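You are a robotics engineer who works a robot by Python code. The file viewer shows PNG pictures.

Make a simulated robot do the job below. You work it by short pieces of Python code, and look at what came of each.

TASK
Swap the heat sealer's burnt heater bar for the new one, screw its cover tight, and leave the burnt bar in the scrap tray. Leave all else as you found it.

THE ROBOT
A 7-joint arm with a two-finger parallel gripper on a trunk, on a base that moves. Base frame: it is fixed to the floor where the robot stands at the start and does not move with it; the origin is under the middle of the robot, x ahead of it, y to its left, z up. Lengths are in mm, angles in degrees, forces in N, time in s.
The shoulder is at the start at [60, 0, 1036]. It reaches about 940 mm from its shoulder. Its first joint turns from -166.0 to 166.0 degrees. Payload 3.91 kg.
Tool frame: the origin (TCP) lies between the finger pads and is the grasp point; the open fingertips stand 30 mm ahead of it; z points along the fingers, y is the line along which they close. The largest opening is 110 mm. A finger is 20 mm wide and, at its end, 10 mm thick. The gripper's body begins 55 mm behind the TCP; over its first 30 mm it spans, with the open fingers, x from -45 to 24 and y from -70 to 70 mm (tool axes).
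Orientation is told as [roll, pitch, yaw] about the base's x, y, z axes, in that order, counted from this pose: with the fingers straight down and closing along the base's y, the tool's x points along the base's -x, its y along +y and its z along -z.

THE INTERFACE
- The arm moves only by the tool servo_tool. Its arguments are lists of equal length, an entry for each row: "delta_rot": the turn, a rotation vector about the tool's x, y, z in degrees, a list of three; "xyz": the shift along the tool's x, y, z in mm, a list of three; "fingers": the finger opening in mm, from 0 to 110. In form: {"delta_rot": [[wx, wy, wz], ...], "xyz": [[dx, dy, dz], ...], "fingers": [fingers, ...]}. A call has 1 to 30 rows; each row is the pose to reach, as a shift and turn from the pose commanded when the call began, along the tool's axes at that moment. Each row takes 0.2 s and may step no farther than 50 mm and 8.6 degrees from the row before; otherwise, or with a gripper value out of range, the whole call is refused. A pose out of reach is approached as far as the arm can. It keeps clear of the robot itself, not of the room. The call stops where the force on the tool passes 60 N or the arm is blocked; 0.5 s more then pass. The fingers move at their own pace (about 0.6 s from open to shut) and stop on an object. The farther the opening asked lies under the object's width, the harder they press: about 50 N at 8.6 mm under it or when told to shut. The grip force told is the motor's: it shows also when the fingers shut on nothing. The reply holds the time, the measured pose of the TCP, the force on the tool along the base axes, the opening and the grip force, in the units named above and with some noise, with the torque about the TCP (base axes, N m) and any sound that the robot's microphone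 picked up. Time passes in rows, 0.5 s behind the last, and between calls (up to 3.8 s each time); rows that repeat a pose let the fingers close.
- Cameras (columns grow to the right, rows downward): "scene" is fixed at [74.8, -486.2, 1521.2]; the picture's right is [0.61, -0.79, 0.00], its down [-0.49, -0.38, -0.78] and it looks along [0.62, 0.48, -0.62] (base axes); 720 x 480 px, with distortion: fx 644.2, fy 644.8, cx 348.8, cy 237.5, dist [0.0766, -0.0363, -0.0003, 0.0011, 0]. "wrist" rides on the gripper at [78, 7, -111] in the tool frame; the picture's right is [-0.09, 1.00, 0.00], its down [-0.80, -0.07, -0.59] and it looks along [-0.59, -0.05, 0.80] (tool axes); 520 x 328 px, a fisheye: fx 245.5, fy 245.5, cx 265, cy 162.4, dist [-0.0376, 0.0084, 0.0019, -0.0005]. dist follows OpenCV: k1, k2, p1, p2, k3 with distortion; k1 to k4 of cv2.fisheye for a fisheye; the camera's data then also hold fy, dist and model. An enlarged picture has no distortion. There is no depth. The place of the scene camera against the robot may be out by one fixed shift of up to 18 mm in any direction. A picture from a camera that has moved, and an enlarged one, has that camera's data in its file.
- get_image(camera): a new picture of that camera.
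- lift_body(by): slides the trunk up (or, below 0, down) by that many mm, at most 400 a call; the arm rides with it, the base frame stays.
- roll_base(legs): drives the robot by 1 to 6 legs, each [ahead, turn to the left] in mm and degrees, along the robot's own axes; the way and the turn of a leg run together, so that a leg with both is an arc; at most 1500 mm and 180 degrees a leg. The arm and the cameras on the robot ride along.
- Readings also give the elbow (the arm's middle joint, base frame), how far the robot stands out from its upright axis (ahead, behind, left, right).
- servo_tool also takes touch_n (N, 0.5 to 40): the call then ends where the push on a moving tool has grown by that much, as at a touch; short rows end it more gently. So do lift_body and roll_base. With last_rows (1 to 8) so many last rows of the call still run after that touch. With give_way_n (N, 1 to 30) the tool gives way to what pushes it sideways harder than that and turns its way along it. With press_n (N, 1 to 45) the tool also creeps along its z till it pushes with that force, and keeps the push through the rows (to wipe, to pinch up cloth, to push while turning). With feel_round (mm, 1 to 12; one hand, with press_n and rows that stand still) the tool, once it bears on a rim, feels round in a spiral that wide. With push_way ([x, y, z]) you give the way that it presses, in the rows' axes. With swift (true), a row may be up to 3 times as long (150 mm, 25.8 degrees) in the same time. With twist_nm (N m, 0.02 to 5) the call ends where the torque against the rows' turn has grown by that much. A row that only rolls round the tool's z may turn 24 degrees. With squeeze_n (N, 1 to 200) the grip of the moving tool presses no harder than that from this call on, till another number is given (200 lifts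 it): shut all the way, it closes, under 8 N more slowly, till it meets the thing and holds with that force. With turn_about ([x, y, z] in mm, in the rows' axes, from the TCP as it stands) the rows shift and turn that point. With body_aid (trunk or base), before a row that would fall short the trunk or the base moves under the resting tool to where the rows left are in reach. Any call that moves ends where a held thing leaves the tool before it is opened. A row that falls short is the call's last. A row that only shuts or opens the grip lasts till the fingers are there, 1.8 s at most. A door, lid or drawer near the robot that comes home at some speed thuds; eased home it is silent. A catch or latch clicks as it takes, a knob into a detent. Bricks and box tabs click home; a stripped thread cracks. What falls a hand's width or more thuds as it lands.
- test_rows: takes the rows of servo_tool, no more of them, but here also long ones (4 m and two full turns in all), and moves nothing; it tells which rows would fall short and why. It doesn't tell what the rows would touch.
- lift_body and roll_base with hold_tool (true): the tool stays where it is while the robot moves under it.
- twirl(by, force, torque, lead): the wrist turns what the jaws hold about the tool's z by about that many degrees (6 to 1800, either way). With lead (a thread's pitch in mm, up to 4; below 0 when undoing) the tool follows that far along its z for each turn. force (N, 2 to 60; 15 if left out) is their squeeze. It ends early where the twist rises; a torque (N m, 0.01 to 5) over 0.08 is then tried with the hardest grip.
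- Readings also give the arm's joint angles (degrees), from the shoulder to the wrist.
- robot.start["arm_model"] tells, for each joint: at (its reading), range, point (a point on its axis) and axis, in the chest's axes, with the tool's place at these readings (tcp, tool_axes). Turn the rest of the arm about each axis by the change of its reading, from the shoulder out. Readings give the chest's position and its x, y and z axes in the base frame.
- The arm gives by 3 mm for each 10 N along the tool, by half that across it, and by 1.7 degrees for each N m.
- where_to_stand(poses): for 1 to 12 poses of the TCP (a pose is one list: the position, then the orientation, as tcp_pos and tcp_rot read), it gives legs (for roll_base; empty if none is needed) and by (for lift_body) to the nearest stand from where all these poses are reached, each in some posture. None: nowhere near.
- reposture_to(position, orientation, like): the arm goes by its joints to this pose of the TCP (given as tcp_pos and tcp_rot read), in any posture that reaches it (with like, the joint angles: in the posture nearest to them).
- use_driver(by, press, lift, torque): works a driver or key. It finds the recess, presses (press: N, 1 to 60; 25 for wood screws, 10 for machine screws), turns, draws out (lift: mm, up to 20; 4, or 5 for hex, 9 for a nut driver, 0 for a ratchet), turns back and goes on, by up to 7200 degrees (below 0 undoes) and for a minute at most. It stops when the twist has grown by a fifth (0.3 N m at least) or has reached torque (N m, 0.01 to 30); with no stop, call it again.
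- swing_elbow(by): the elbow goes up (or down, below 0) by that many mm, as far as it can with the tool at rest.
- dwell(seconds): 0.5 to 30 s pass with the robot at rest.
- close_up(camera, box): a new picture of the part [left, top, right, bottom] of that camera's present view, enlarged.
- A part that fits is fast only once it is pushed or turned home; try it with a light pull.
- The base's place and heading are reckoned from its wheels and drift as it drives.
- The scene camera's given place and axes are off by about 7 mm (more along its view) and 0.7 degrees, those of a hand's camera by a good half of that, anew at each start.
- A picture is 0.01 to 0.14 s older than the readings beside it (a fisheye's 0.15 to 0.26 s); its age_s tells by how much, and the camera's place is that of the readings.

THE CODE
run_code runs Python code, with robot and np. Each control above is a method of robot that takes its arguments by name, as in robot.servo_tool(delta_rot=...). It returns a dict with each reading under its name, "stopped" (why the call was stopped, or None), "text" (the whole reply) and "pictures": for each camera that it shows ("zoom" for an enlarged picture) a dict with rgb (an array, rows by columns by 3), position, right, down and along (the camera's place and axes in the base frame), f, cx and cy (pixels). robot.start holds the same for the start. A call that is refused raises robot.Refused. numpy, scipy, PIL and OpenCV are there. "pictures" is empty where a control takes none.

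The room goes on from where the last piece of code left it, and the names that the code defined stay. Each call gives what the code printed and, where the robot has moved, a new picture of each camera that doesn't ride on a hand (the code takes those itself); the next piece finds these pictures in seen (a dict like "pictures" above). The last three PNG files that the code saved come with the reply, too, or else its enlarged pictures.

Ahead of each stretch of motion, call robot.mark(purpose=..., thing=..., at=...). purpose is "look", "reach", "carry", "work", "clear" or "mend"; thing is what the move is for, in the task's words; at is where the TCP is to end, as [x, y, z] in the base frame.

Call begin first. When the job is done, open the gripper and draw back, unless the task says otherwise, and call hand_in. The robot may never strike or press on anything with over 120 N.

Request:
begin()

```text
The code runs in /workdir/runs/start0.
time_s: 0.0
tcp_pos: [231.8, -256.2, 1049.2]
tcp_rot: [0.0, -0.1, 0.0]
force: [-0.6, 0.1, -0.2]
wrist_torque: [0.03, 0.0, 0.0]
opening: 109.9
grip_force: 0.0
joint angles: [15.7, -8.0, -37.2, 129.7, -5.8, 56.8, -49.4]
elbow: [31.3, -15.2, 1416.0]
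trunk travel left (down, up): [-481.0, 129.0]
robot x, y, heading: [-0.9, -0.8, -0.0]
stands out: [290.0, 250.0, 258.0, 326.0]
chest position: [-0.6, 0.9, 1035.1]
chest axes: [[1.0, 0.0, 0.0], [0.0, 1.0, 0.0], [0.0, 0.0, 1.0]]
at 0 s; pictures: scene
```

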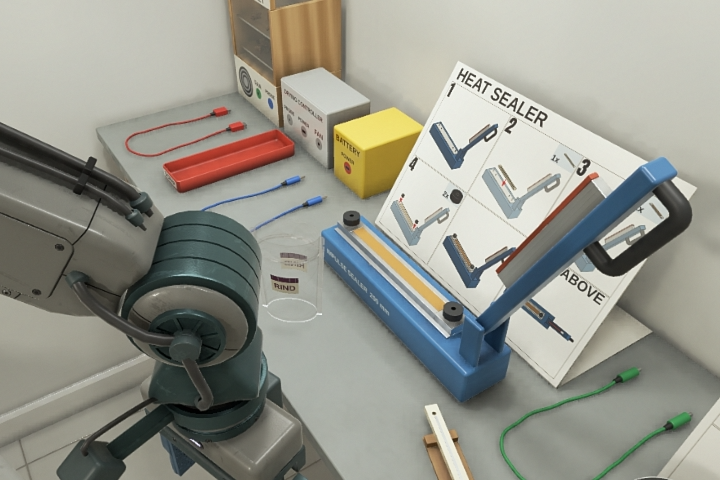

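```python
print({k:v for k,v in robot.start.items() if k not in('pictures',)})
from PIL import Image
def save(p,name):
    Image.fromarray(np.asarray(p['rgb']).astype(np.uint8)).save(name)
r=robot.close_up(camera='scene',box=[370,50,700,390]); print(r['text']); print({k:v for k,v in r['pictures']['zoom'].items() if k!='rgb'}); save(r['pictures']['zoom'],'a.png')
r=robot.close_up(camera='scene',box=[300,190,530,410]); save(r['pictures']['zoom'],'b.png')
r=robot.get_image(camera='wrist'); save(r['pictures']['wrist'],'c.png');print({k:v for k,v in r['pictures']['wrist'].items() if k!='rgb'})
```

```text
{'stopped': None, 'text': 'time_s: 0.0\ntcp_pos: [231.8, -256.2, 1049.2]\ntcp_rot: [0.0, -0.1, 0.0]\nforce: [-0.6, 0.1, -0.2]\nwrist_torque: [0.03, 0.0, 0.0]\nopening: 109.9\ngrip_force: 0.0\njoint angles: [15.7, -8.0, -37.2, 129.7, -5.8, 56.8, -49.4]\nelbow: [31.3, -15.2, 1416.0]\ntrunk travel left (down, up): [-481.0, 129.0]\nrobot x, y, heading: [-0.9, -0.8, -0.0]\nstands out: [290.0, 250.0, 258.0, 326.0]\nchest position: [-0.6, 0.9, 1035.1]\nchest axes: [[1.0, 0.0, 0.0], [0.0, 1.0, 0.0], [0.0, 0.0, 1.0]]', 'time_s': 0.0, 'tcp_pos': [231.8, -256.2, 1049.2], 'tcp_rot': [0.0, -0.1, 0.0], 'force': [-0.6, 0.1, -0.2], 'wrist_torque': [0.03, 0.0, 0.0], 'opening': 109.9, 'grip_force': 0.0, 'joint angles': [15.7, -8.0, -37.2, 129.7, -5.8, 56.8, -49.4], 'elbow': [31.3, -15.2, 1416.0], 'trunk travel left (down, up)': [-481.0, 129.0], 'robot x, y, heading': [-0.9, -0.8, -0.0], 'stands out': [290.0, 250.0, 258.0, 326.0], 'chest position': [-0.6, 0.9, 1035.1], 'chest axes': [[1.0, 0.0, 0.0], [0.0, 1.0, 0.0], [0.0, 0.0, 1.0]], 'arm_model': {'at': [15.68, -8.03, -37.19, 129.75, -5.79, 56.8, -49.41], 'range': [[-164.0, 164.0], [-84.0, 118.0], [-147.0, 147.0], [2.0, 147.0], [-164.0, 164.0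], [-115.0, 115.0], [-172.0, 172.0]], 'point': [[60.0, 0.0, -159.9], [60.0, 0.0, 0.1], [44.7, 4.3, 112.9], [31.4, -15.7, 380.5], [102.9, -105.0, 350.7], [232.5, -256.3, 220.4], [232.5, -256.3, 150.4]], 'axis': [[0.0, 0.0, -1.0], [0.2702, 0.9628, 0.0], [-0.1345, 0.0377, 0.9902], [0.7915, 0.6053, 0.0844], [0.5444, -0.6354, -0.5476], [0.7594, 0.6506, 0.0], [0.0, 0.0, -1.0]], 'slides': [False, False, False, False, False, False, False], 'tcp': [232.5, -256.3, 15.4], 'tool_axes': [[-1.0, 0.0, 0.0], [0.0, 1.0, 0.0], [0.0, 0.0, -1.0]]}}
1.43 times; it has an f, cx and cy of its own
{'position': array([  74.8, -486.2, 1521.2]), 'right': array([ 0.612 , -0.7908,  0.    ]), 'down': array([-0.4932, -0.3816, -0.7818]), 'along': array([ 0.6182,  0.4784, -0.6236]), 'f': 919.2, 'cx': 200.3, 'cy': 265.5, 'age_s': 0.074}
{'position': array([ 153.8, -249.2, 1163.3]), 'right': array([0.0871, 0.9962, 0.0014]), 'down': array([ 0.8014, -0.0709,  0.5939]), 'along': array([ 0.5918, -0.0506, -0.8045]), 'f': 245.5, 'cx': 265.0, 'cy': 162.4, 'fy': 245.5, 'dist': array([-0.0376,  0.0084,  0.0019, -0.0005]), 'model': 'fisheye', 'age_s': 0.193}
at 0 s; pictures: a.png, b.png, c.png
```

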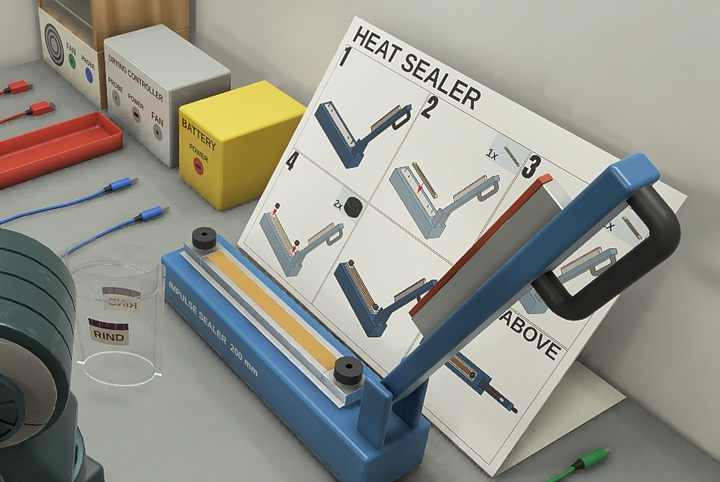

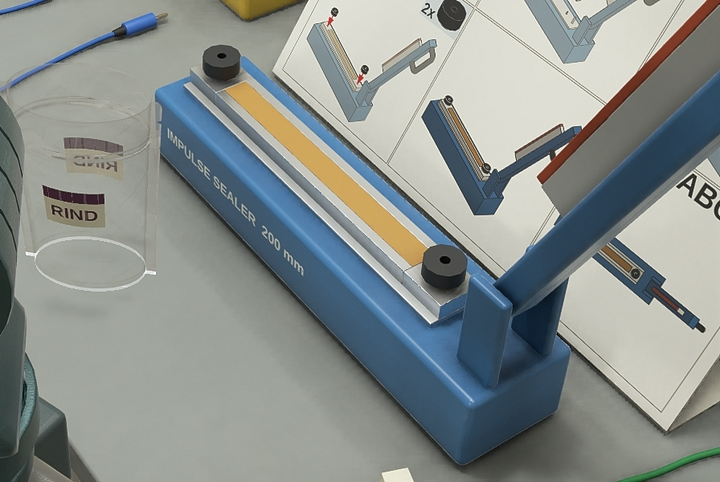

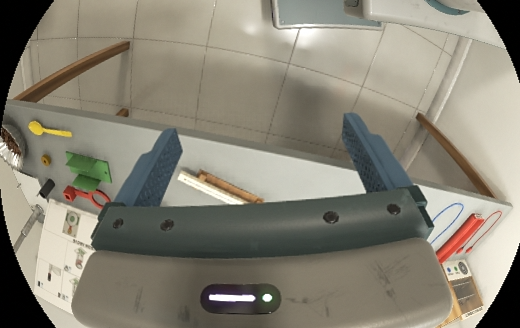

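```python
def cu(box,name,cam='scene'):
    r=robot.close_up(camera=cam,box=box); p=r['pictures']['zoom']; save(p,name); return p
p=cu([420,80,600,230],'a.png')
p=cu([380,160,530,290],'b.png')
p=cu([520,150,700,350],'c.png')
```

```text
at 0 s; pictures: a.png, b.png, c.png
```

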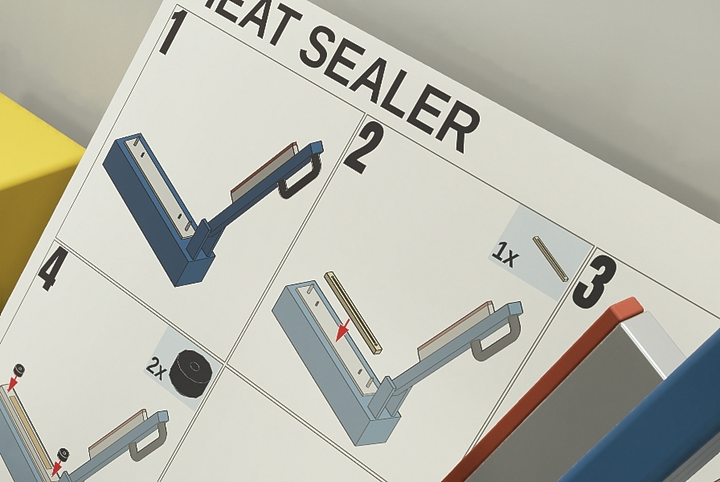

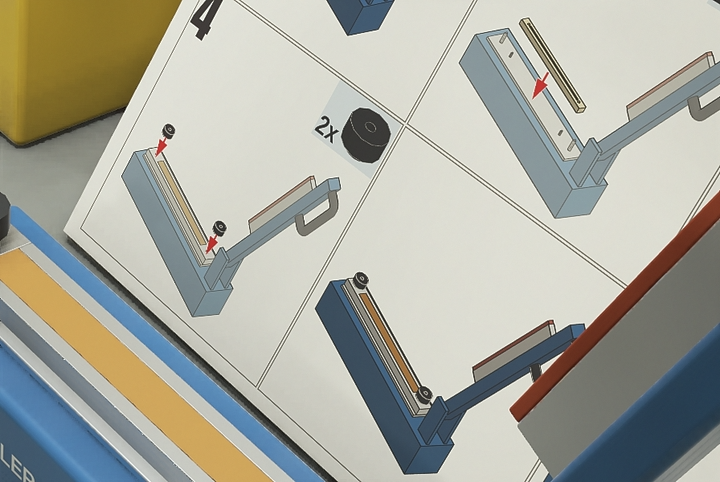

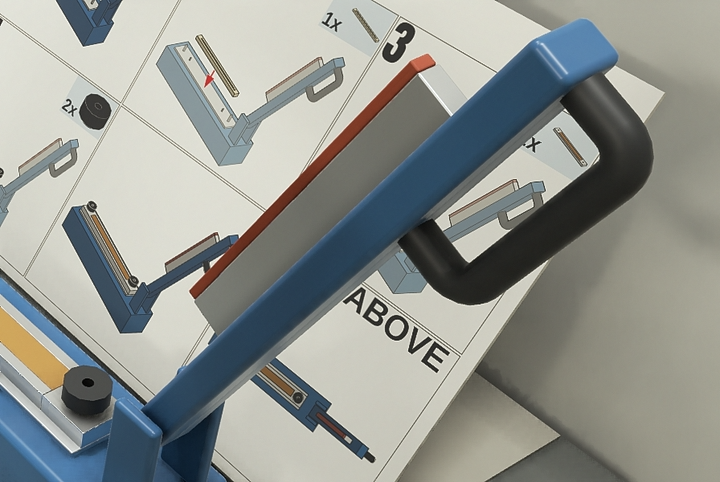

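```python
p=cu([390,390,510,480],'a.png')
p=cu([140,110,320,220],'b.png')
p=cu([470,150,560,225],'c.png')
```

```text
at 0 s; pictures: a.png, b.png, c.png
```

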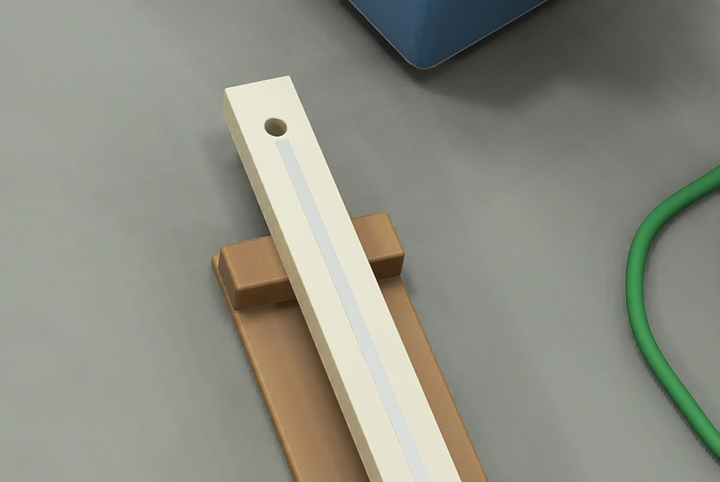

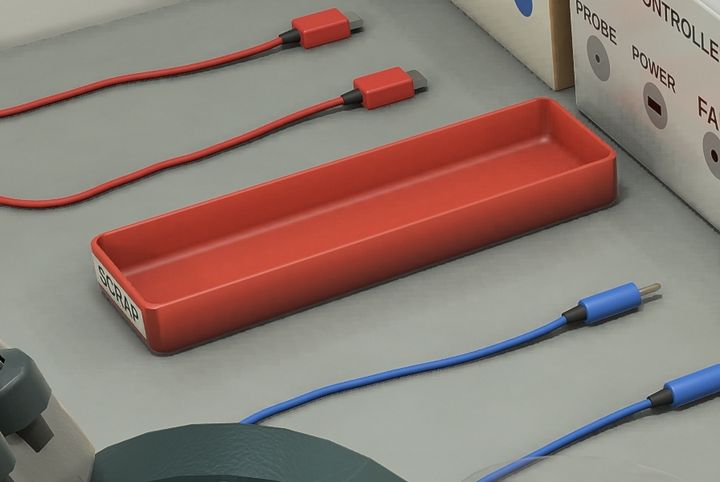

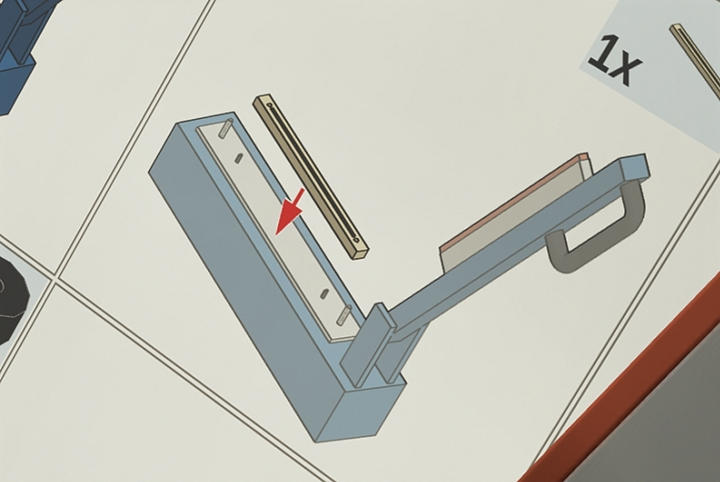

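```python
pA=cu([315,195,405,255],'a.png')
pB=cu([410,280,530,360],'b.png')
p=cu([140,130,300,236],'c.png','wrist')
for q in (pA,pB,p): print({k:v for k,v in q.items() if k!='rgb'}, q['rgb'].shape)
```

```text
{'position': array([  74.8, -486.2, 1521.2]), 'right': array([ 0.612 , -0.7908,  0.    ]), 'down': array([-0.4932, -0.3816, -0.7818]), 'along': array([ 0.6182,  0.4784, -0.6236]), 'f': 5154.8, 'cx': 270.5, 'cy': 340.8, 'age_s': 0.074} (482, 720, 3)
{'position': array([  74.8, -486.2, 1521.2]), 'right': array([ 0.612 , -0.7908,  0.    ]), 'down': array([-0.4932, -0.3816, -0.7818]), 'along': array([ 0.6182,  0.4784, -0.6236]), 'f': 3891.2, 'cx': -367.7, 'cy': -254.9, 'age_s': 0.074} (482, 720, 3)
{'position': array([ 153.8, -249.2, 1163.3]), 'right': array([0.0871, 0.9962, 0.0014]), 'down': array([ 0.8014, -0.0709,  0.5939]), 'along': array([ 0.5918, -0.0506, -0.8045]), 'f': 706.2, 'cx': 414.8, 'cy': 189.9, 'age_s': 0.193} (520, 520, 3)
at 0 s; pictures: a.png, b.png, c.png
```

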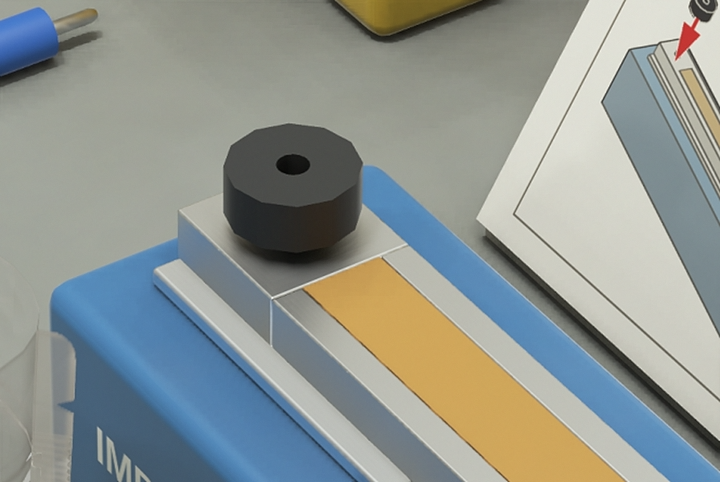

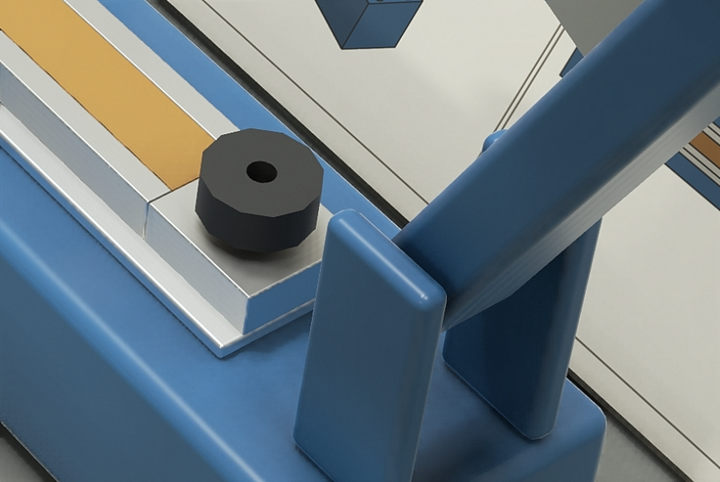

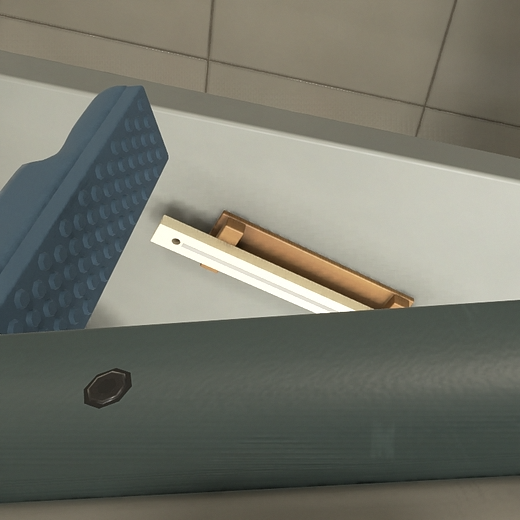

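```python
import cv2
from scipy.spatial.transform import Rotation as Rot
def ray(p,u,v):
    f=p['f']; fy=p.get('fy',f)
    if 'dist' in p and p['dist'] is not None:
        K=np.array([[f,0,p['cx']],[0,fy,p['cy']],[0,0,1.]])
        pt=np.array([[[u,v]]],float)
        if p.get('model')=='fisheye': x,y=cv2.fisheye.undistortPoints(pt,K,np.array(p['dist'],float))[0,0]
        else: x,y=cv2.undistortPoints(pt,K,np.array(p['dist'],float))[0,0]
    else: x=(u-p['cx'])/f; y=(v-p['cy'])/fy
    d=x*np.array(p['right'])+y*np.array(p['down'])+np.array(p['along'])
    return np.array(p['position'],float),d/np.linalg.norm(d)
def onz(p,u,v,z):
    o,d=ray(p,u,v); return o+d*(z-o[2])/d[2]
def proj(p,X):
    X=np.atleast_2d(np.array(X,float))-np.array(p['position'])
    c=np.stack([X@np.array(p['right']),X@np.array(p['down']),X@np.array(p['along'])],1)
    f=p['f']; fy=p.get('fy',f)
    K=np.array([[f,0,p['cx']],[0,fy,p['cy']],[0,0,1.]])
    if 'dist' in p and p['dist'] is not None:
        if p.get('model')=='fisheye': uv=cv2.fisheye.projectPoints(c[None],np.zeros(3),np.zeros(3),K,np.array(p['dist'],float))[0][0]
        else: uv=cv2.projectPoints(c,np.zeros(3),np.zeros(3),K,np.array(p['dist'],float))[0][:,0]
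    else: uv=np.stack([f*c[:,0]/c[:,2]+p['cx'],fy*c[:,1]/c[:,2]+p['cy']],1)
    return uv.squeeze()
def tri(*obs):
    A=np.zeros((3,3));b=np.zeros(3);rs=[]
    for p,u,v in obs:
        o,d=ray(p,u,v);M=np.eye(3)-np.outer(d,d);A+=M;b+=M@o;rs.append((o,M))
    X=np.linalg.solve(A,b)
    return X,[round(float(np.linalg.norm(M@(X-o))),2) for o,M in rs]
np.set_printoptions(precision=2,suppress=True)
S0=robot.get_image(camera='scene')['pictures']['scene']
W0=robot.get_image(camera='wrist')['pictures']['wrist']
wz1=cu([410,170,520,300],'a.png','wrist')
wz2=cu([0,100,140,320],'b.png','wrist')
wz3=cu([170,150,280,220],'c.png','wrist')
```

```text
at 0 s; pictures: a.png, b.png, c.png
```

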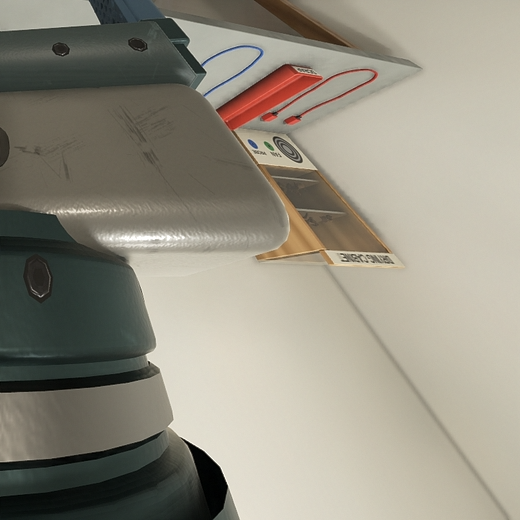

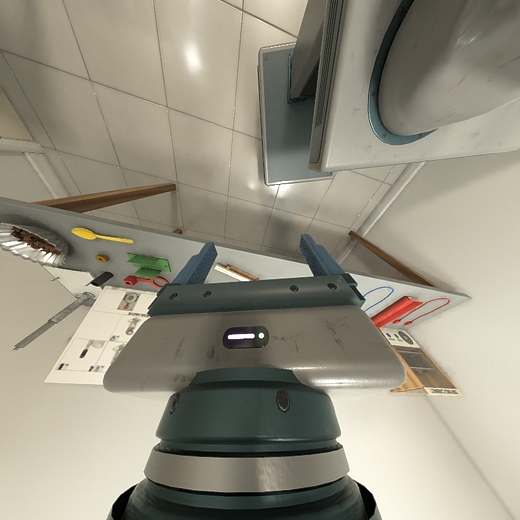

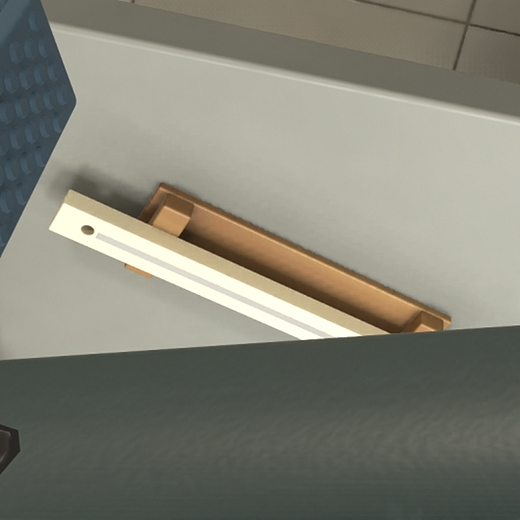

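```python
sb=cu([390,390,510,480],'x.png'); st=cu([140,110,320,220],'x.png')
import os; os.remove('x.png')
print('holder corner',tri((sb,213,258),(wz3,451,318)))
print('table corner',tri((S0,96,129),(wz1,421,68)))
print('tray top corner near',tri((st,147,308),(wz1,297,73)))
print('tray top corner far',tri((st,93,242),(wz1,322,77)))
print('blue btn',tri((S0,270.5,103.5),(wz1,253,145)))
for z in (800,820,840,860):
    print(z,'sealer bottom corner',onz(sb,420,68,z), 'table edge',onz(S0,96,129,z),onz(S0,345,478,z))
```

```text
holder corner (array([ 496.23, -274.93,  830.21]), [7.06, 7.06])
table corner (array([770.43, 786.68, 780.11]), [1.52, 1.52])
tray top corner near (array([707.97, 423.42, 815.86]), [4.18, 4.18])
tray top corner far (array([732.95, 495.63, 813.84]), [3.32, 3.32])
blue btn (array([1010.14,  453.05,  852.2 ]), [5.0, 5.0])
800 sealer bottom corner [ 600.01 -271.38  800.  ] table edge [750.84 753.84 800.  ] [ 416.48 -215.78  800.  ]
820 sealer bottom corner [ 585.45 -277.34  820.  ] table edge [732.09 719.45 820.  ] [ 407.   -223.28  820.  ]
840 sealer bottom corner [ 570.88 -283.29  840.  ] table edge [713.34 685.06 840.  ] [ 397.53 -230.78  840.  ]
860 sealer bottom corner [ 556.32 -289.25  860.  ] table edge [694.6  650.67 860.  ] [ 388.05 -238.28  860.  ]
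at 0 s; pictures: 019_zoom.png, 020_zoom.png
```

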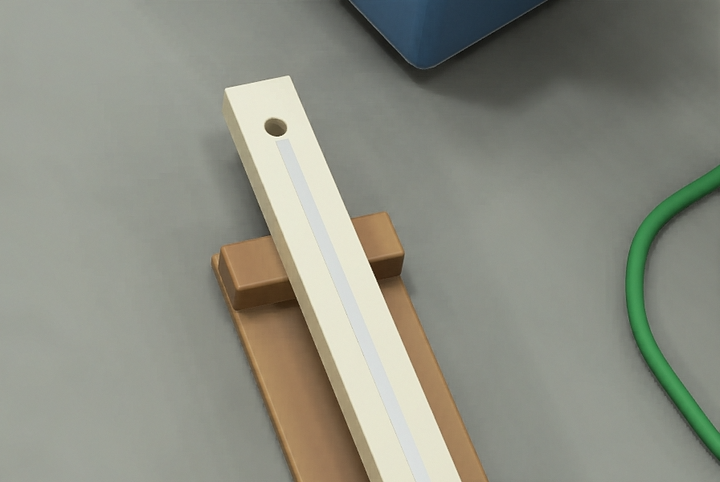

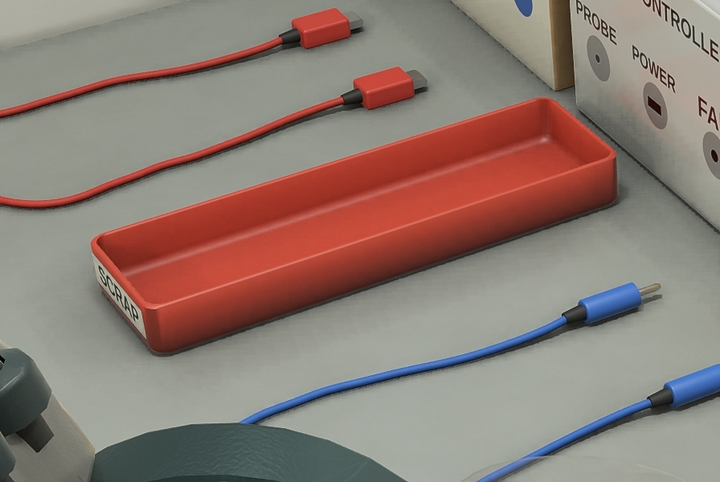

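```python
sm=robot.close_up(camera='scene',box=[300,190,530,410])['pictures']['zoom']
sl=robot.close_up(camera='scene',box=[520,150,700,350])['pictures']['zoom']
def height_at(p,u,v,xy):
    o,d=ray(p,u,v); t=((np.array(xy[:2])-o[:2])@d[:2])/(d[:2]@d[:2]); return o+t*d
zt=805
c=onz(sm,461,465,zt); print('corner',c,height_at(sm,469,408,c))
zb=height_at(sm,469,408,c)[2]
print('top corners',onz(sm,469,408,zb),onz(sm,571,347,zb),onz(sm,156,90,zb),onz(sm,243,56,zb))
c2=onz(pB,222,358,zb); print('plate',c2,height_at(pB,222,348,c2)); zp=height_at(pB,222,348,c2)[2]
c3=onz(pB,244,335,zp); print('cover',c3,height_at(pB,248,297,c3)); zc=height_at(pB,248,297,c3)[2]
print('cover corners',onz(pB,248,297,zc),onz(pB,148,203,zc),onz(pA,179,211,zc),onz(pA,272,298,zc),onz(pA,408,245,zc))
for dz in (14,18,22):
    print(dz,'nutB',onz(pB,262,171,zc+dz),'nutA',onz(pA,293,164,zc+dz),np.linalg.norm(onz(pB,202,160,zc+dz)-onz(pB,323,180,zc+dz)))
c4=onz(pB,294,441,zb); print('post',c4,height_at(pB,330,215,c4))
print('beaker',onz(sm,90,262,zt), onz(sm,36,260,zt),onz(sm,145,266,zt), height_at(sm,80,92,onz(sm,90,262,zt)))
print('tray',[onz(st,u,v,zt+28) for u,v in ((93,242),(147,308),(617,153),(545,97))], height_at(st,147,308,onz(st,155,354,zt)))
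print('newbar',onz(sb,275,126,zt+30),onz(wz3,88,230,zt+30))
print('card',onz(S0,557,387,zt),onz(S0,375,222,zt),onz(S0,652,331,zt))
```

```text
corner [ 596.32 -273.16  805.  ] [ 595.92 -272.18  858.61]
top corners [ 595.92 -272.18  858.61] [ 676.07 -298.05  858.61] [717.84  68.36 858.61] [792.76  42.11 858.61]
plate [ 636.7  -221.38  858.61] [ 636.57 -221.1   861.87]
cover [ 643.08 -223.01  861.87] [ 642.95 -222.73  874.31]
cover corners [ 642.95 -222.73  874.31] [ 654.5  -189.07  874.31] [738.66  51.57 874.31] [727.31  18.37 874.31] [758.46   7.03 874.31]
14 nutB [ 666.72 -210.74  888.31] nutA [751.17  31.36 888.31] 27.704637794557232
18 nutB [ 662.97 -212.48  892.31] nutA [746.9   28.09 892.31] 27.52953865740247
22 nutB [ 659.23 -214.22  896.31] nutA [742.62  24.82 896.31] 27.354439520247713
post [ 625.12 -246.93  858.61] [ 625.14 -246.98  929.99]
beaker [588.25  23.75 805.  ] [566.24  55.46 805.  ] [609.1  -9.7 805. ] [589.67  22.32 958.2 ]
tray [array([713.92, 472.63, 833.  ]), array([691.32, 406.01, 833.  ]), array([937.2 , 325.16, 833.  ]), array([957.88, 395.06, 833.  ])] [692.62 407.91 831.54]
newbar [ 539.18 -263.23  835.  ] [ 421.3  -418.32  835.  ]
card [ 699.77 -362.75  805.  ] [850.35  53.09 805.  ] [ 884.34 -429.56  805.  ]
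at 0 s; pictures: 021_zoom.png, 022_zoom.png
```

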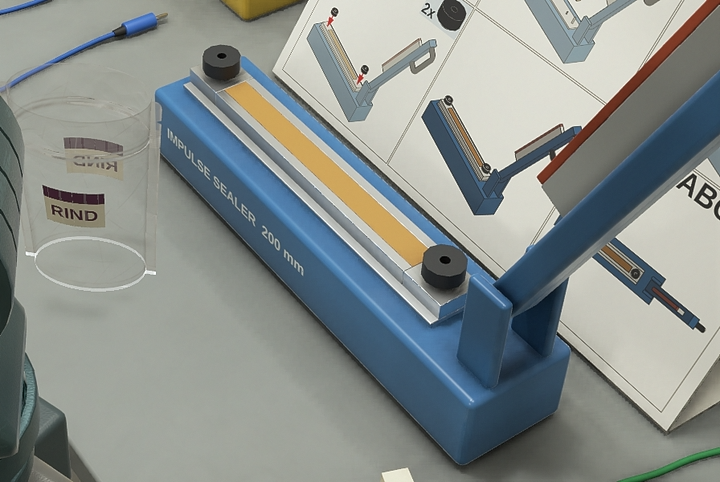

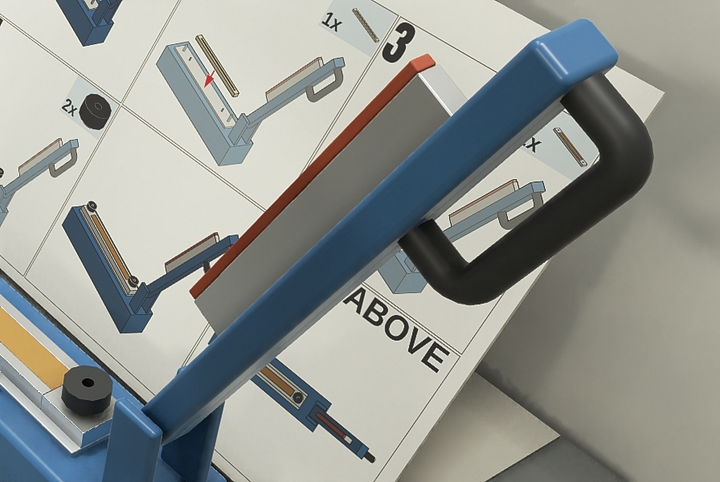

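```python
nB=np.array([663,-212.5,892.]); nA=np.array([747,28,892.])
U=(nA-nB)/np.linalg.norm(nA-nB); V=np.array([U[1],-U[0],0]); print(U,V,np.degrees(np.arctan2(V[1],V[0])),np.linalg.norm(nA-nB))
def sf(X): X=np.array(X)-nB; return np.array([X@U,X@V,X[2]])
def onv(p,u,v,off):
    o,d=ray(p,u,v); t=(off-(o-nB)@V)/(d@V); return o+t*d
for nm,(u,v,off) in dict(red_low=(191,293,-7),red_top=(415,56,-7),lever_top1=(527,45,-14),lever_top2=(560,84,-14),lever_low=(145,410,-14),post1=(116,402,-24),post2=(160,437,-24),handle=(652,160,0)).items():
    print(nm,sf(onv(sl,u,v,off)))
c1=onz(S0,557,387,zt);c2=onz(S0,375,222,zt)
print('card bottom',sf(c1),sf(c2))
def onu(p,u,v,off):
    o,d=ray(p,u,v); t=(off-(o-nB)@U)/(d@U); return o+t*d
print('card top',sf(onu(S0,697,187,sf(c1)[0])),sf(onu(S0,458,62,sf(c2)[0])))
print('beaker',sf([588,24,805]))
print('table edge',sf(onz(S0,96,129,zt)),sf(onz(S0,345,478,zt)))
print('tray',[sf(onz(st,u,v,zt+27)) for u,v in ((93,242),(147,308),(617,153),(545,97))])
print('newbar',sf(onz(sb,275,126,zt+30)),sf(onz(wz3,88,230,zt+30)))
print('battery',sf(onz(S0,362,198,zt)),sf(onz(S0,334,177,zt)),sf(height_at(S0,364,151,onz(S0,362,198,zt))))
print('ctrl',sf(onz(S0,328,169,zt)),sf(onz(S0,284,130,zt)),sf(height_at(S0,329,116,onz(S0,328,169,zt))))
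print('robot',sf([0,0,0]))
```

```text
[0.33 0.94 0.  ] [ 0.94 -0.33  0.  ] -19.25289631177976 254.7474239320194
red_low [-66.73  -7.   120.86]
red_top [-151.8    -7.    304.32]
lever_top1 [-197.68  -14.    336.22]
lever_top2 [-213.59  -14.    328.99]
lever_low [-56.97 -14.    35.01]
post1 [-45.25 -24.    36.49]
post2 [-78.65 -24.    39.68]
handle [-245.92    0.    311.09]
card bottom [-129.72   84.25  -87.  ] [312.52  89.3  -87.  ]
card top [-129.72  244.95  182.54] [312.52 249.31 181.74]
beaker [ 198.54 -148.79  -87.  ]
table edge [ 931.59 -237.3   -87.  ] [ -86.94 -233.27  -87.  ]
tray [array([ 665.22, -177.43,  -60.  ]), array([ 594.78, -176.8 ,  -60.  ]), array([599.53,  82.38, -60.  ]), array([672.44,  78.84, -60.  ])]
newbar [ -88.72 -100.17  -57.  ] [-274.01 -160.32  -57.  ]
battery [389.03 111.98 -87.  ] [480.84 105.61 -87.  ] [387.74 113.85  17.57]
ctrl [512.83 111.06 -87.  ] [704.17 112.72 -87.  ] [510.56 114.83  33.43]
robot [ -18.   -695.99 -892.  ]
at 0 s; pictures: none, as the robot has not moved
```

```python
def bf(u,v,z): return nB+u*U+v*V+np.array([0,0,z])
def ortho(p,ur,vr,z,s,name=None,grid=50):
    us=np.arange(ur[1],ur[0],-1/s); vs=np.arange(vr[1],vr[0],-1/s)
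    uu,vv=np.meshgrid(us,vs); X=nB+uu[...,None]*U+vv[...,None]*V; X[...,2]=z
    uv=proj(p,X.reshape(-1,3)).reshape(uu.shape+(2,)).astype(np.float32)
    im=cv2.remap(np.asarray(p['rgb']).astype(np.uint8),uv[...,0],uv[...,1],cv2.INTER_CUBIC)
    if grid:
        for u in range(int(np.ceil(ur[0]/grid)*grid),int(ur[1]),grid):
            x=int((ur[1]-u)*s); cv2.line(im,(x,0),(x,8),(0,0,255)); cv2.putText(im,str(u),(x-12,20),0,0.35,(0,0,255))
            for v in range(int(np.ceil(vr[0]/grid)*grid),int(vr[1]),grid):
                y=int((vr[1]-v)*s); cv2.circle(im,(x,y),1,(0,0,255),-1)
        for v in range(int(np.ceil(vr[0]/grid)*grid),int(vr[1]),grid):
            y=int((vr[1]-v)*s); cv2.putText(im,str(v),(0,y+4),0,0.35,(0,0,255))
    if name: Image.fromarray(im).save(name)
    return im
ortho(S0,(-350,800),(-300,200),805,1,'a.png')
# gripper housing in tool frame
Wt=dict(W0); Wt.update(position=np.array([78,7,-111.]),right=np.array([-0.087,0.996,0]),down=np.array([-0.802,-0.071,-0.593]),along=np.array([-0.591,-0.051,0.805]))
for (u,v) in ((72,275),(90,255),(440,240),(452,300),(93,243),(433,230),(110,203),(420,187),(265,204),(265,252),(80,320),(445,325)):
    o,d=ray(Wt,u,v); print((u,v),o+d*(24-o[0])/d[0])
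yaw=-19.25
poses=[[747,28,909,0,0,yaw-90],[663,-212,909,0,0,yaw-90],[480,-340,850,0,0,yaw-108],[825,400,850,0,0,yaw],[825,400,950,0,0,yaw],[705,-92,1000,0,0,yaw-90]]
print(robot.where_to_stand(poses=poses)['text'])
```

```text
(72, 275) [ 24.   -58.81 -90.09]
(90, 255) [ 24.   -54.37 -81.11]
(440, 240) [ 24.    52.67 -80.9 ]
(452, 300) [ 24.    48.28 -99.72]
(93, 243) [ 24.   -55.58 -76.16]
(433, 230) [ 24.    51.94 -76.85]
(110, 203) [ 24.   -57.48 -56.69]
(420, 187) [ 24.    56.3  -58.21]
(265, 204) [ 24.     2.32 -58.85]
(265, 252) [ 24.     2.3  -76.33]
(80, 320) [  24.    -48.18 -103.66]
(445, 325) [  24.     43.83 -105.4 ]
legs: [[0.0, 45.0], [318.2, 0.0], [0.0, -45.0]]
by: 0.0
at 0 s; pictures: scene, a.png
```

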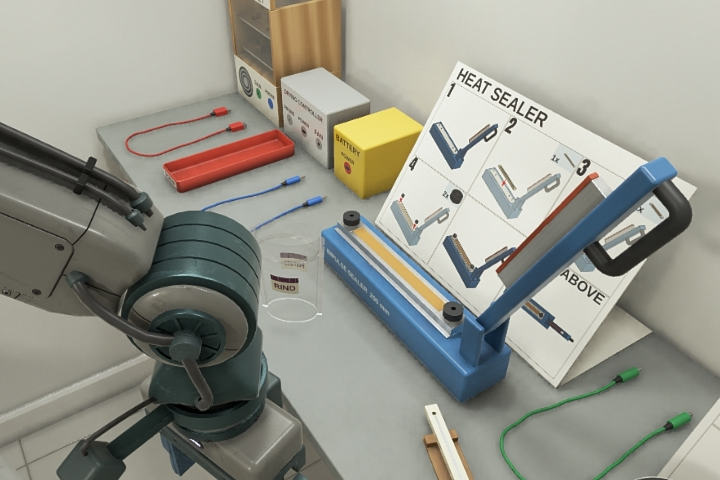

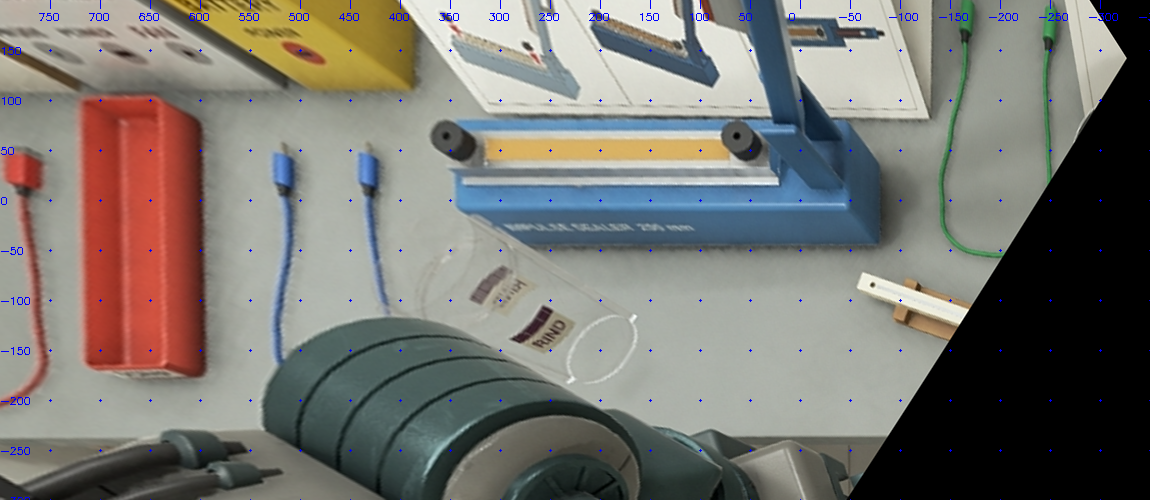

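```python
g=robot.close_up(camera='scene',box=[220,210,380,350])['pictures']['zoom']
im=np.asarray(g['rgb']).astype(float)
Image.fromarray(np.clip((im-140)*4+128,0,255).astype(np.uint8)).save('a.png'); save(g,'b.png')
g2=cu([40,330,330,480],'c.png')
```

```text
at 0 s; pictures: a.png, b.png, c.png
```

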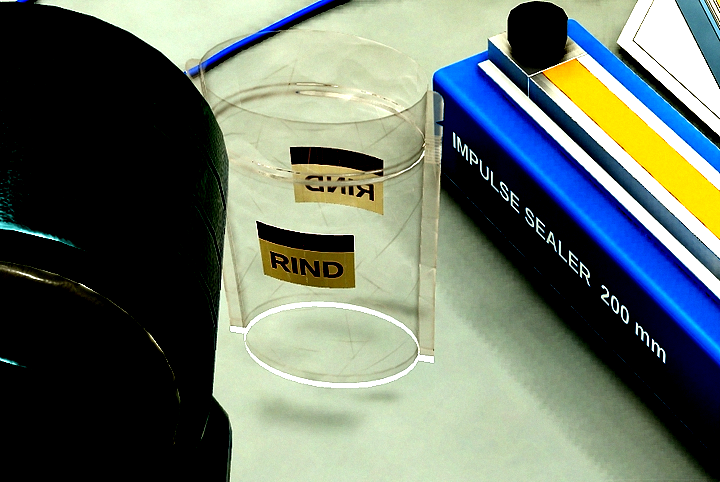

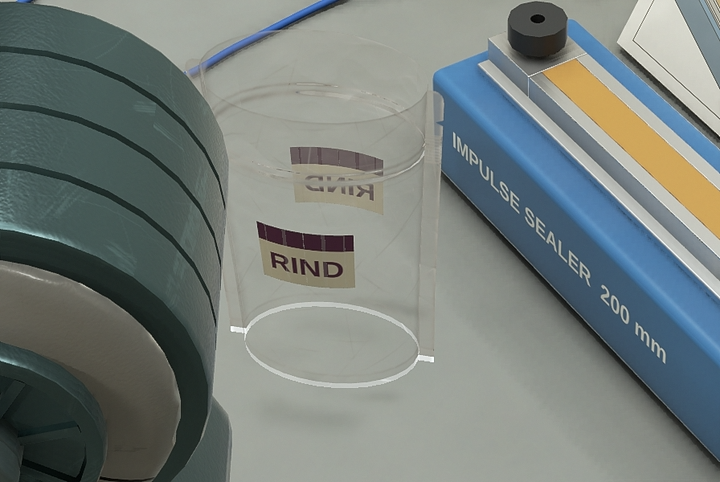

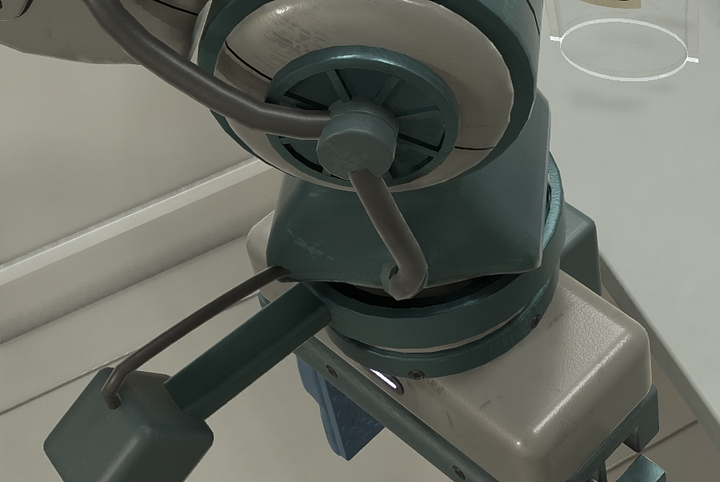

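```python
for i in range(3):
    r=robot.get_image(camera='wrist'); print([k for k in r], r['text'], r['pictures']['wrist']['position'], r['pictures']['wrist']['along'])
print('platform corner',onz(wz2,321,170,875),onz(wz2,310,166,800))
print('base corner',onz(wz2,265,184,150),onz(wz2,261,47,150),onz(wz2,265,184,250),onz(wz2,261,47,250))
for (u,v) in ((200,127),(300,150),(100,108)): print('edge',onz(W0,u,v,805))
def Rt(rot): return Rot.from_euler('xyz',rot,degrees=True).as_matrix()@np.diag([-1,1,-1.])
P=np.array(robot.start['tcp_pos']);R=Rt(robot.start['tcp_rot'])
def tst(pts,P,R):
    xyz=[(R.T@(np.array(p)-P)).tolist() for p,y in pts]; dr=[np.degrees(Rot.from_matrix(R.T@Rt([0,0,y])).as_rotvec()).tolist() for p,y in pts]
    return robot.test_rows(delta_rot=dr,xyz=xyz,fingers=[50]*len(pts))['text']
sh=np.array([200,0,0])
print(tst([(np.array([747,28,1000])-sh,-109),(np.array([803,409,950])-sh,-20),(np.array([803,409,835])-sh,-20),(np.array([826,401,835])-sh,-20)],P,R))
```

```text
['stopped', 'text', 'taken', 'pictures'] taken [ 153.8 -249.2 1163.3] [ 0.59 -0.05 -0.8 ]
['stopped', 'text', 'taken', 'pictures'] taken [ 153.8 -249.2 1163.3] [ 0.59 -0.05 -0.8 ]
['stopped', 'text', 'taken', 'pictures'] taken [ 153.8 -249.2 1163.3] [ 0.59 -0.05 -0.8 ]
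platform corner [ 163.54 -132.16  875.  ] [ 156.   -129.34  800.  ]
base corner [ 235.09 -217.76  150.  ] [-292.95 -203.26  150.  ] [ 227.07 -220.86  250.  ] [-248.86 -207.79  250.  ]
edge [ 333.57 -374.73  805.  ]
edge [ 395.73 -207.88  805.  ]
edge [ 264.47 -567.58  805.  ]
every row is in reach
at 0 s; pictures: scene
```

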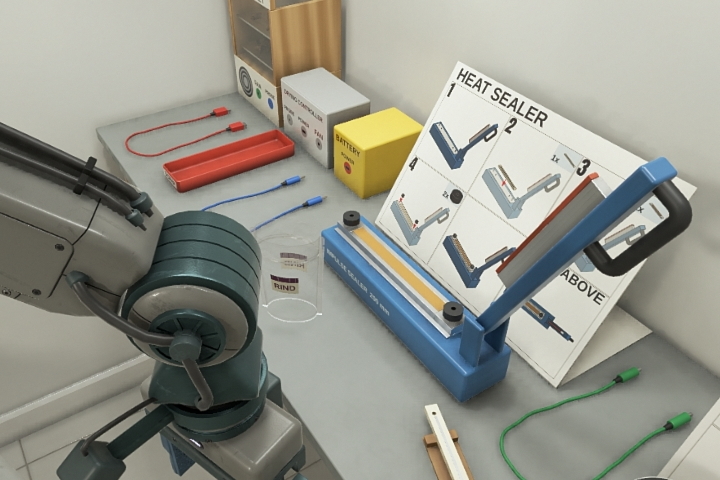

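```python
robot.mark(purpose='reach',thing='heat sealer',at=[432,-256,1049])
r=robot.roll_base(legs=[[200,0]]); print(r['text']); last=r
W1=robot.get_image(camera='wrist')['pictures']['wrist']; save(W1,'a.png')
w1z=cu([170,20,320,130],'b.png','wrist')
print({k:v for k,v in r['pictures'].get('scene',{}).items() if k!='rgb'})
```

```text
time_s: 1.9
tcp_pos: [437.1, -257.4, 1049.7]
tcp_rot: [0.0, -0.1, -0.1]
force: [1.0, 0.1, 0.0]
wrist_torque: [-0.01, 0.03, 0.02]
opening: 109.9
grip_force: 0.1
joint angles: [15.7, -8.0, -37.2, 129.7, -5.8, 56.8, -49.4]
elbow: [233.7, -18.2, 1416.6]
trunk travel left (down, up): [-481.0, 129.0]
robot x, y, heading: [204.8, 1.1, 0.0]
stands out: [290.0, 250.0, 258.0, 326.0]
chest position: [204.1, -1.4, 1035.3]
chest axes: [[1.0, -0.0022, -0.0002], [0.0022, 1.0, 0.0], [0.0002, 0.0, 1.0]]
{}
at 2 s; pictures: scene, a.png, b.png
```

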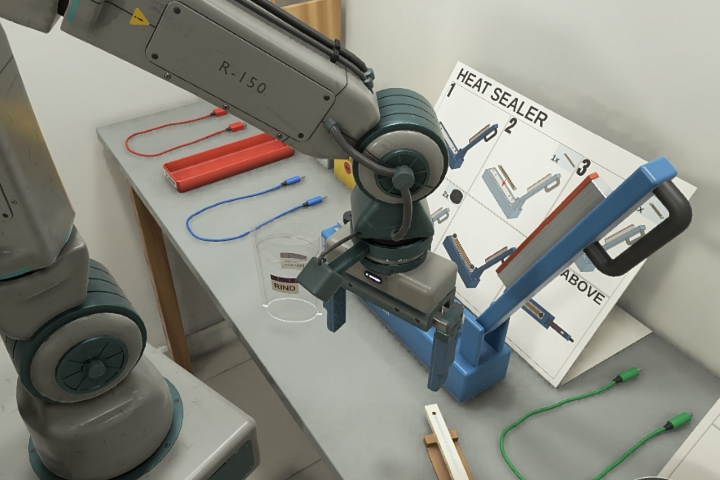

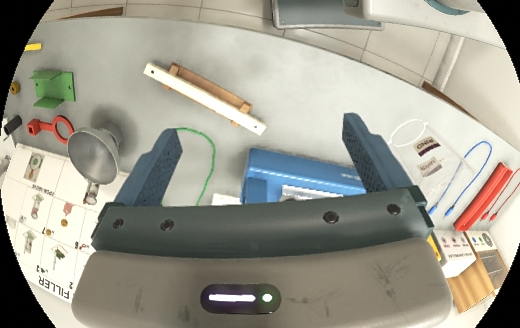

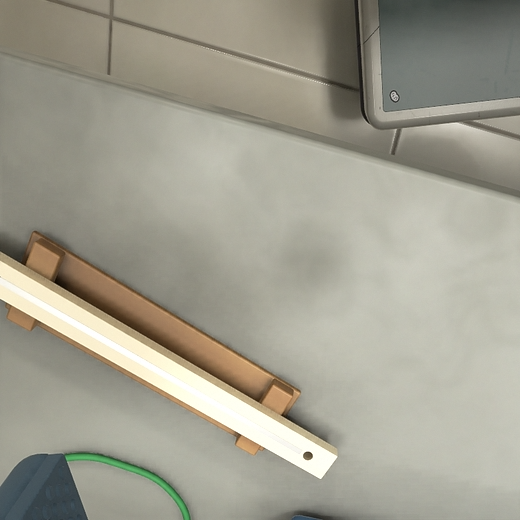

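```python
S1=seen['scene']; print({k:v for k,v in S1.items() if k!='rgb'})
w1a=cu([135,45,275,150],'a.png','wrist')
w1b=cu([225,120,365,215],'b.png','wrist')
s1h=cu([280,220,520,400],'c.png')
R1=last
```

```text
{'position': array([  74.7, -486.2, 1521.2]), 'right': array([ 0.61, -0.79,  0.  ]), 'down': array([-0.49, -0.38, -0.78]), 'along': array([ 0.62,  0.48, -0.62]), 'f': 644.2, 'cx': 348.8, 'cy': 237.5, 'fy': 644.8, 'dist': array([ 0.08, -0.04, -0.  ,  0.  ,  0.  ]), 'model': 'radial', 'age_s': 0.093}
at 2 s; pictures: a.png, b.png, c.png
```

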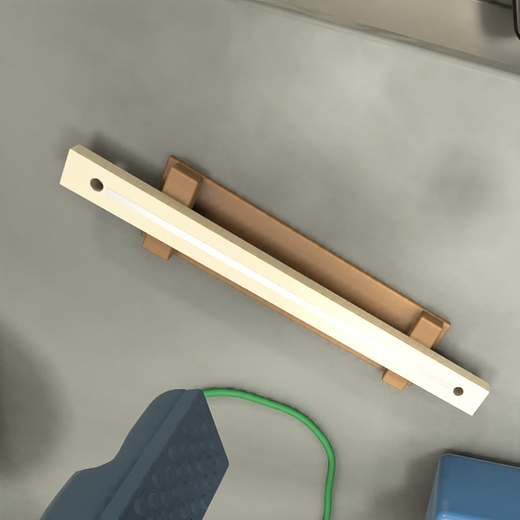

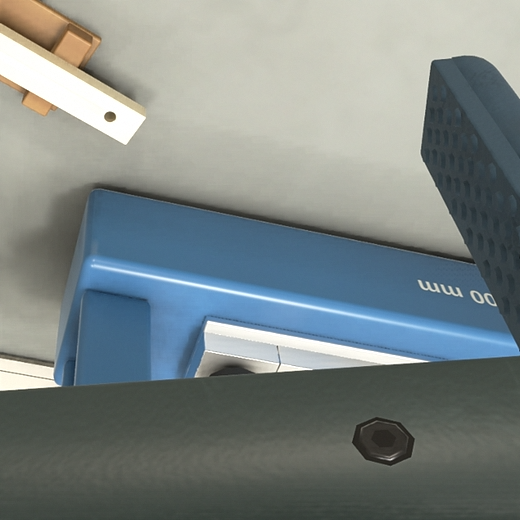

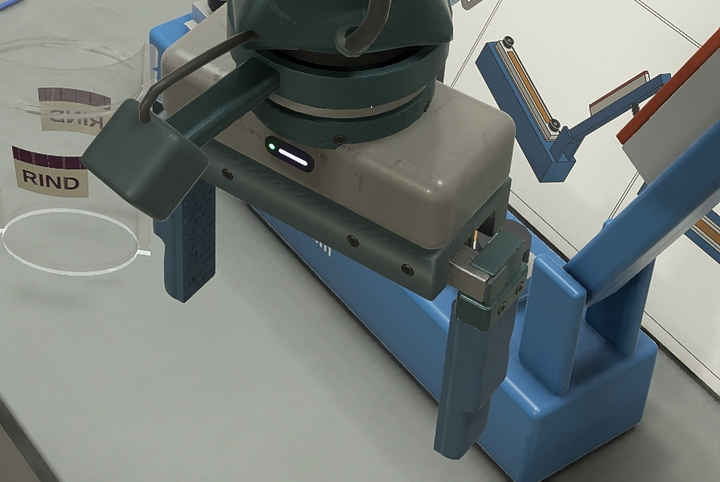

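```python
print('hole far (-u)',tri((wz3,88,230),(w1a,96.5,184.5)))
print('hole near',tri((sb,275.5,126.5),(w1a,458.5,391.5)))
print('holder corner',tri((wz3,451,318),(w1a,451,322)),tri((sb,213,258),(w1a,451,322)))
print('holder corner2',tri((wz3,162,185),(w1a,170,157)))
print('plate corner',tri((pB,222,348),(w1b,205,322)))
print('cover seam',tri((pB,148,203),(w1b,280,363)))
P=np.array(R1['tcp_pos']);R=Rt(R1['tcp_rot'])
for t in ([10,55,30],[-10,55,30],[10,-55,30],[10,-65,30],[-10,-65,30],[24,-55,-55],[24,-55,-105],[-24,-55,-105],[78,7,-111]):
    print(t,proj(s1h,P+R@np.array(t)),proj(w1b,P+R@np.array(t)),proj(w1a,P+R@np.array(t)))
```

```text
hole far (-u) (array([ 419.89, -418.23,  837.15]), [0.91, 0.91])
hole near (array([ 509.86, -276.73,  876.5 ]), [1.03, 1.03])
holder corner (array([ 501.86, -280.54,  816.51]), [0.68, 0.68]) (array([ 485.53, -277.89,  857.12]), [0.65, 0.65])
holder corner2 (array([ 415.79, -392.24,  816.51]), [1.33, 1.33])
plate corner (array([ 582.03, -245.81,  919.54]), [4.14, 4.14])
cover seam (array([ 598.1 , -217.34,  929.55]), [5.28, 5.28])
[10, 55, 30] [200.79 333.16] [442.83  62.64] [746.99 344.63]
[-10, 55, 30] [232.56 302.71] [430.43 157.95] [736.24 427.27]
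[10, -55, 30] [444.47 476.71] [-153.97  110.33] [229.58 385.98]
[10, -65, 30] [468.72 490.99] [-206.1   114.49] [184.39 389.59]
[-10, -65, 30] [498.12 454.59] [-173.43  202.76] [212.71 466.12]
[24, -55, -55] [441.91 337.82] [-442.1  393.6] [-20.22 631.57]
[24, -55, -105] [454.84 225.15] [-997.54 1134.99] [-501.78 1274.34]
[-24, -55, -105] [535.23 140.82] [-490.28 1240.5 ] [ -61.99 1365.81]
[78, 7, -111] [180.69 221.84] [245.87 383.72] [576.23 623.01]
at 2 s; pictures: none, as the robot has not moved
```

```python
from scipy.interpolate import PchipInterpolator
CMD=dict(P=np.array(last['tcp_pos'],float),R=Rt([0,0,0]),f=110.)
LOG=[]
def yaw_of(R): return Rot.from_matrix(R@np.diag([-1,1,-1.])).as_euler('xyz',degrees=True)
def brief(r):
    print('t',r['time_s'],'tcp',r['tcp_pos'],'sf',sf(r['tcp_pos']),'rot',r['tcp_rot'],'F',r['force'],'T',r['wrist_torque'],'open',r['opening'],'gf',r['grip_force'],'J',r['joint angles'],'stop',r['stopped'])
    ex=[l for l in r['text'].split('\n') if l.split(':')[0] not in ('time_s','tcp_pos','tcp_rot','force','wrist_torque','opening','grip_force','joint angles','elbow','trunk travel left (down, up)','robot x, y, heading','stands out','chest position','chest axes')]
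    if ex: print('   ',ex)
def plan(wps,v=220,w=38,blend=25,minrows=2):
    # wps: (pos, rot(3) or yaw, fingers); corners are rounded, speed eased in and out
    pts=[np.r_[CMD['P'],yaw_of(CMD['R']),CMD['f']]]
    for p,ro,f in wps:
        ro=np.array([0,0,ro],float) if np.isscalar(ro) else np.array(ro,float)
        pts.append(np.r_[p,ro,pts[-1][6] if f is None else f])
    pts=np.array(pts)
    dur=lambda d: np.maximum(np.linalg.norm(d[...,:3],axis=-1)/v,np.linalg.norm(d[...,3:6],axis=-1)/w)+1e-6
    dense=[pts[0]]
    for i in range(1,len(pts)-1):
        a,b,c=pts[i-1],pts[i],pts[i+1]
        ka=min(0.5,blend/max(np.linalg.norm((b-a)[:3]),1e-6)); kc=min(0.5,blend/max(np.linalg.norm((c-b)[:3]),1e-6))
        p0=b+(a-b)*ka;p2=b+(c-b)*kc
        for t in np.linspace(0,1,12): dense.append((1-t)**2*p0+2*t*(1-t)*b+t*t*p2)
    dense.append(pts[-1]); dense=np.array(dense)
    s=np.r_[0,np.cumsum(dur(np.diff(dense,axis=0)))]
    T=s[-1]; n=max(minrows,int(np.ceil((T+0.4)/0.2)))
    wt=np.minimum(1,np.minimum(np.arange(n)+0.5,n-np.arange(n)-0.5)/2.0)
    ss=np.cumsum(wt)/wt.sum()*T
    return np.stack([np.interp(ss,s,dense[:,k]) for k in range(7)],1)
def rows_of(path):
    P,R=CMD['P'],CMD['R']
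    return dict(xyz=[(R.T@(q[:3]-P)).tolist() for q in path],delta_rot=[np.degrees(Rot.from_matrix(R.T@Rt(q[3:6])).as_rotvec()).tolist() for q in path],fingers=[float(q[6]) for q in path])
def sync(r):
    CMD['P']=np.array(r['tcp_pos'],float); CMD['R']=Rt(r['tcp_rot'])
def run(path,**kw):
    global last
    path=np.array(path,float)
    r=robot.servo_tool(**rows_of(path),**kw); last=r
    CMD['P']=path[-1,:3].copy(); CMD['R']=Rt(path[-1,3:6]); CMD['f']=float(path[-1,6])
    err=np.array(r['tcp_pos'])-CMD['P']; LOG.append((CMD['P'].copy(),r))
    brief(r); print('    meas-cmd',err,np.array(r['tcp_rot'])-path[-1,3:6])
    if r['stopped']: sync(r)
    return r
def go(wps,v=220,w=38,blend=25,hold=0,minrows=2,**kw):
    p=plan(wps,v,w,blend,minrows)
    if hold: p=np.vstack([p]+[p[-1:]]*hold)
    return run(p,**kw)
robot.mark(purpose='reach',thing='far thumb nut of the cover',at=[747,28,915])
r=go([([610,-125,1030],-55,80)]); R2=r
W2=robot.get_image(camera='wrist')['pictures']['wrist']; save(W2,'a.png')
print(proj(W2,nB),proj(W2,nA))
```

```text
t 4.3 tcp [610.5, -125.2, 1031.3] sf [ 65.11 -78.35 139.3 ] rot [-0.2, 0.2, -54.9] F [0.3, -0.5, -0.4] T [0.0, 0.03, 0.0] open 80.7 gf 0.1 J [3.9, 4.1, -16.6, 122.1, 1.4, 54.3, 33.6] stop None
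    ["joints allow a turn about the tool's z of: [140.0, -200.0]"]
    meas-cmd [ 0.5 -0.2  1.3] [-0.2  0.2  0.1]
[267.81 158.73] [432.75  44.47]
at 4 s; pictures: scene, a.png
```

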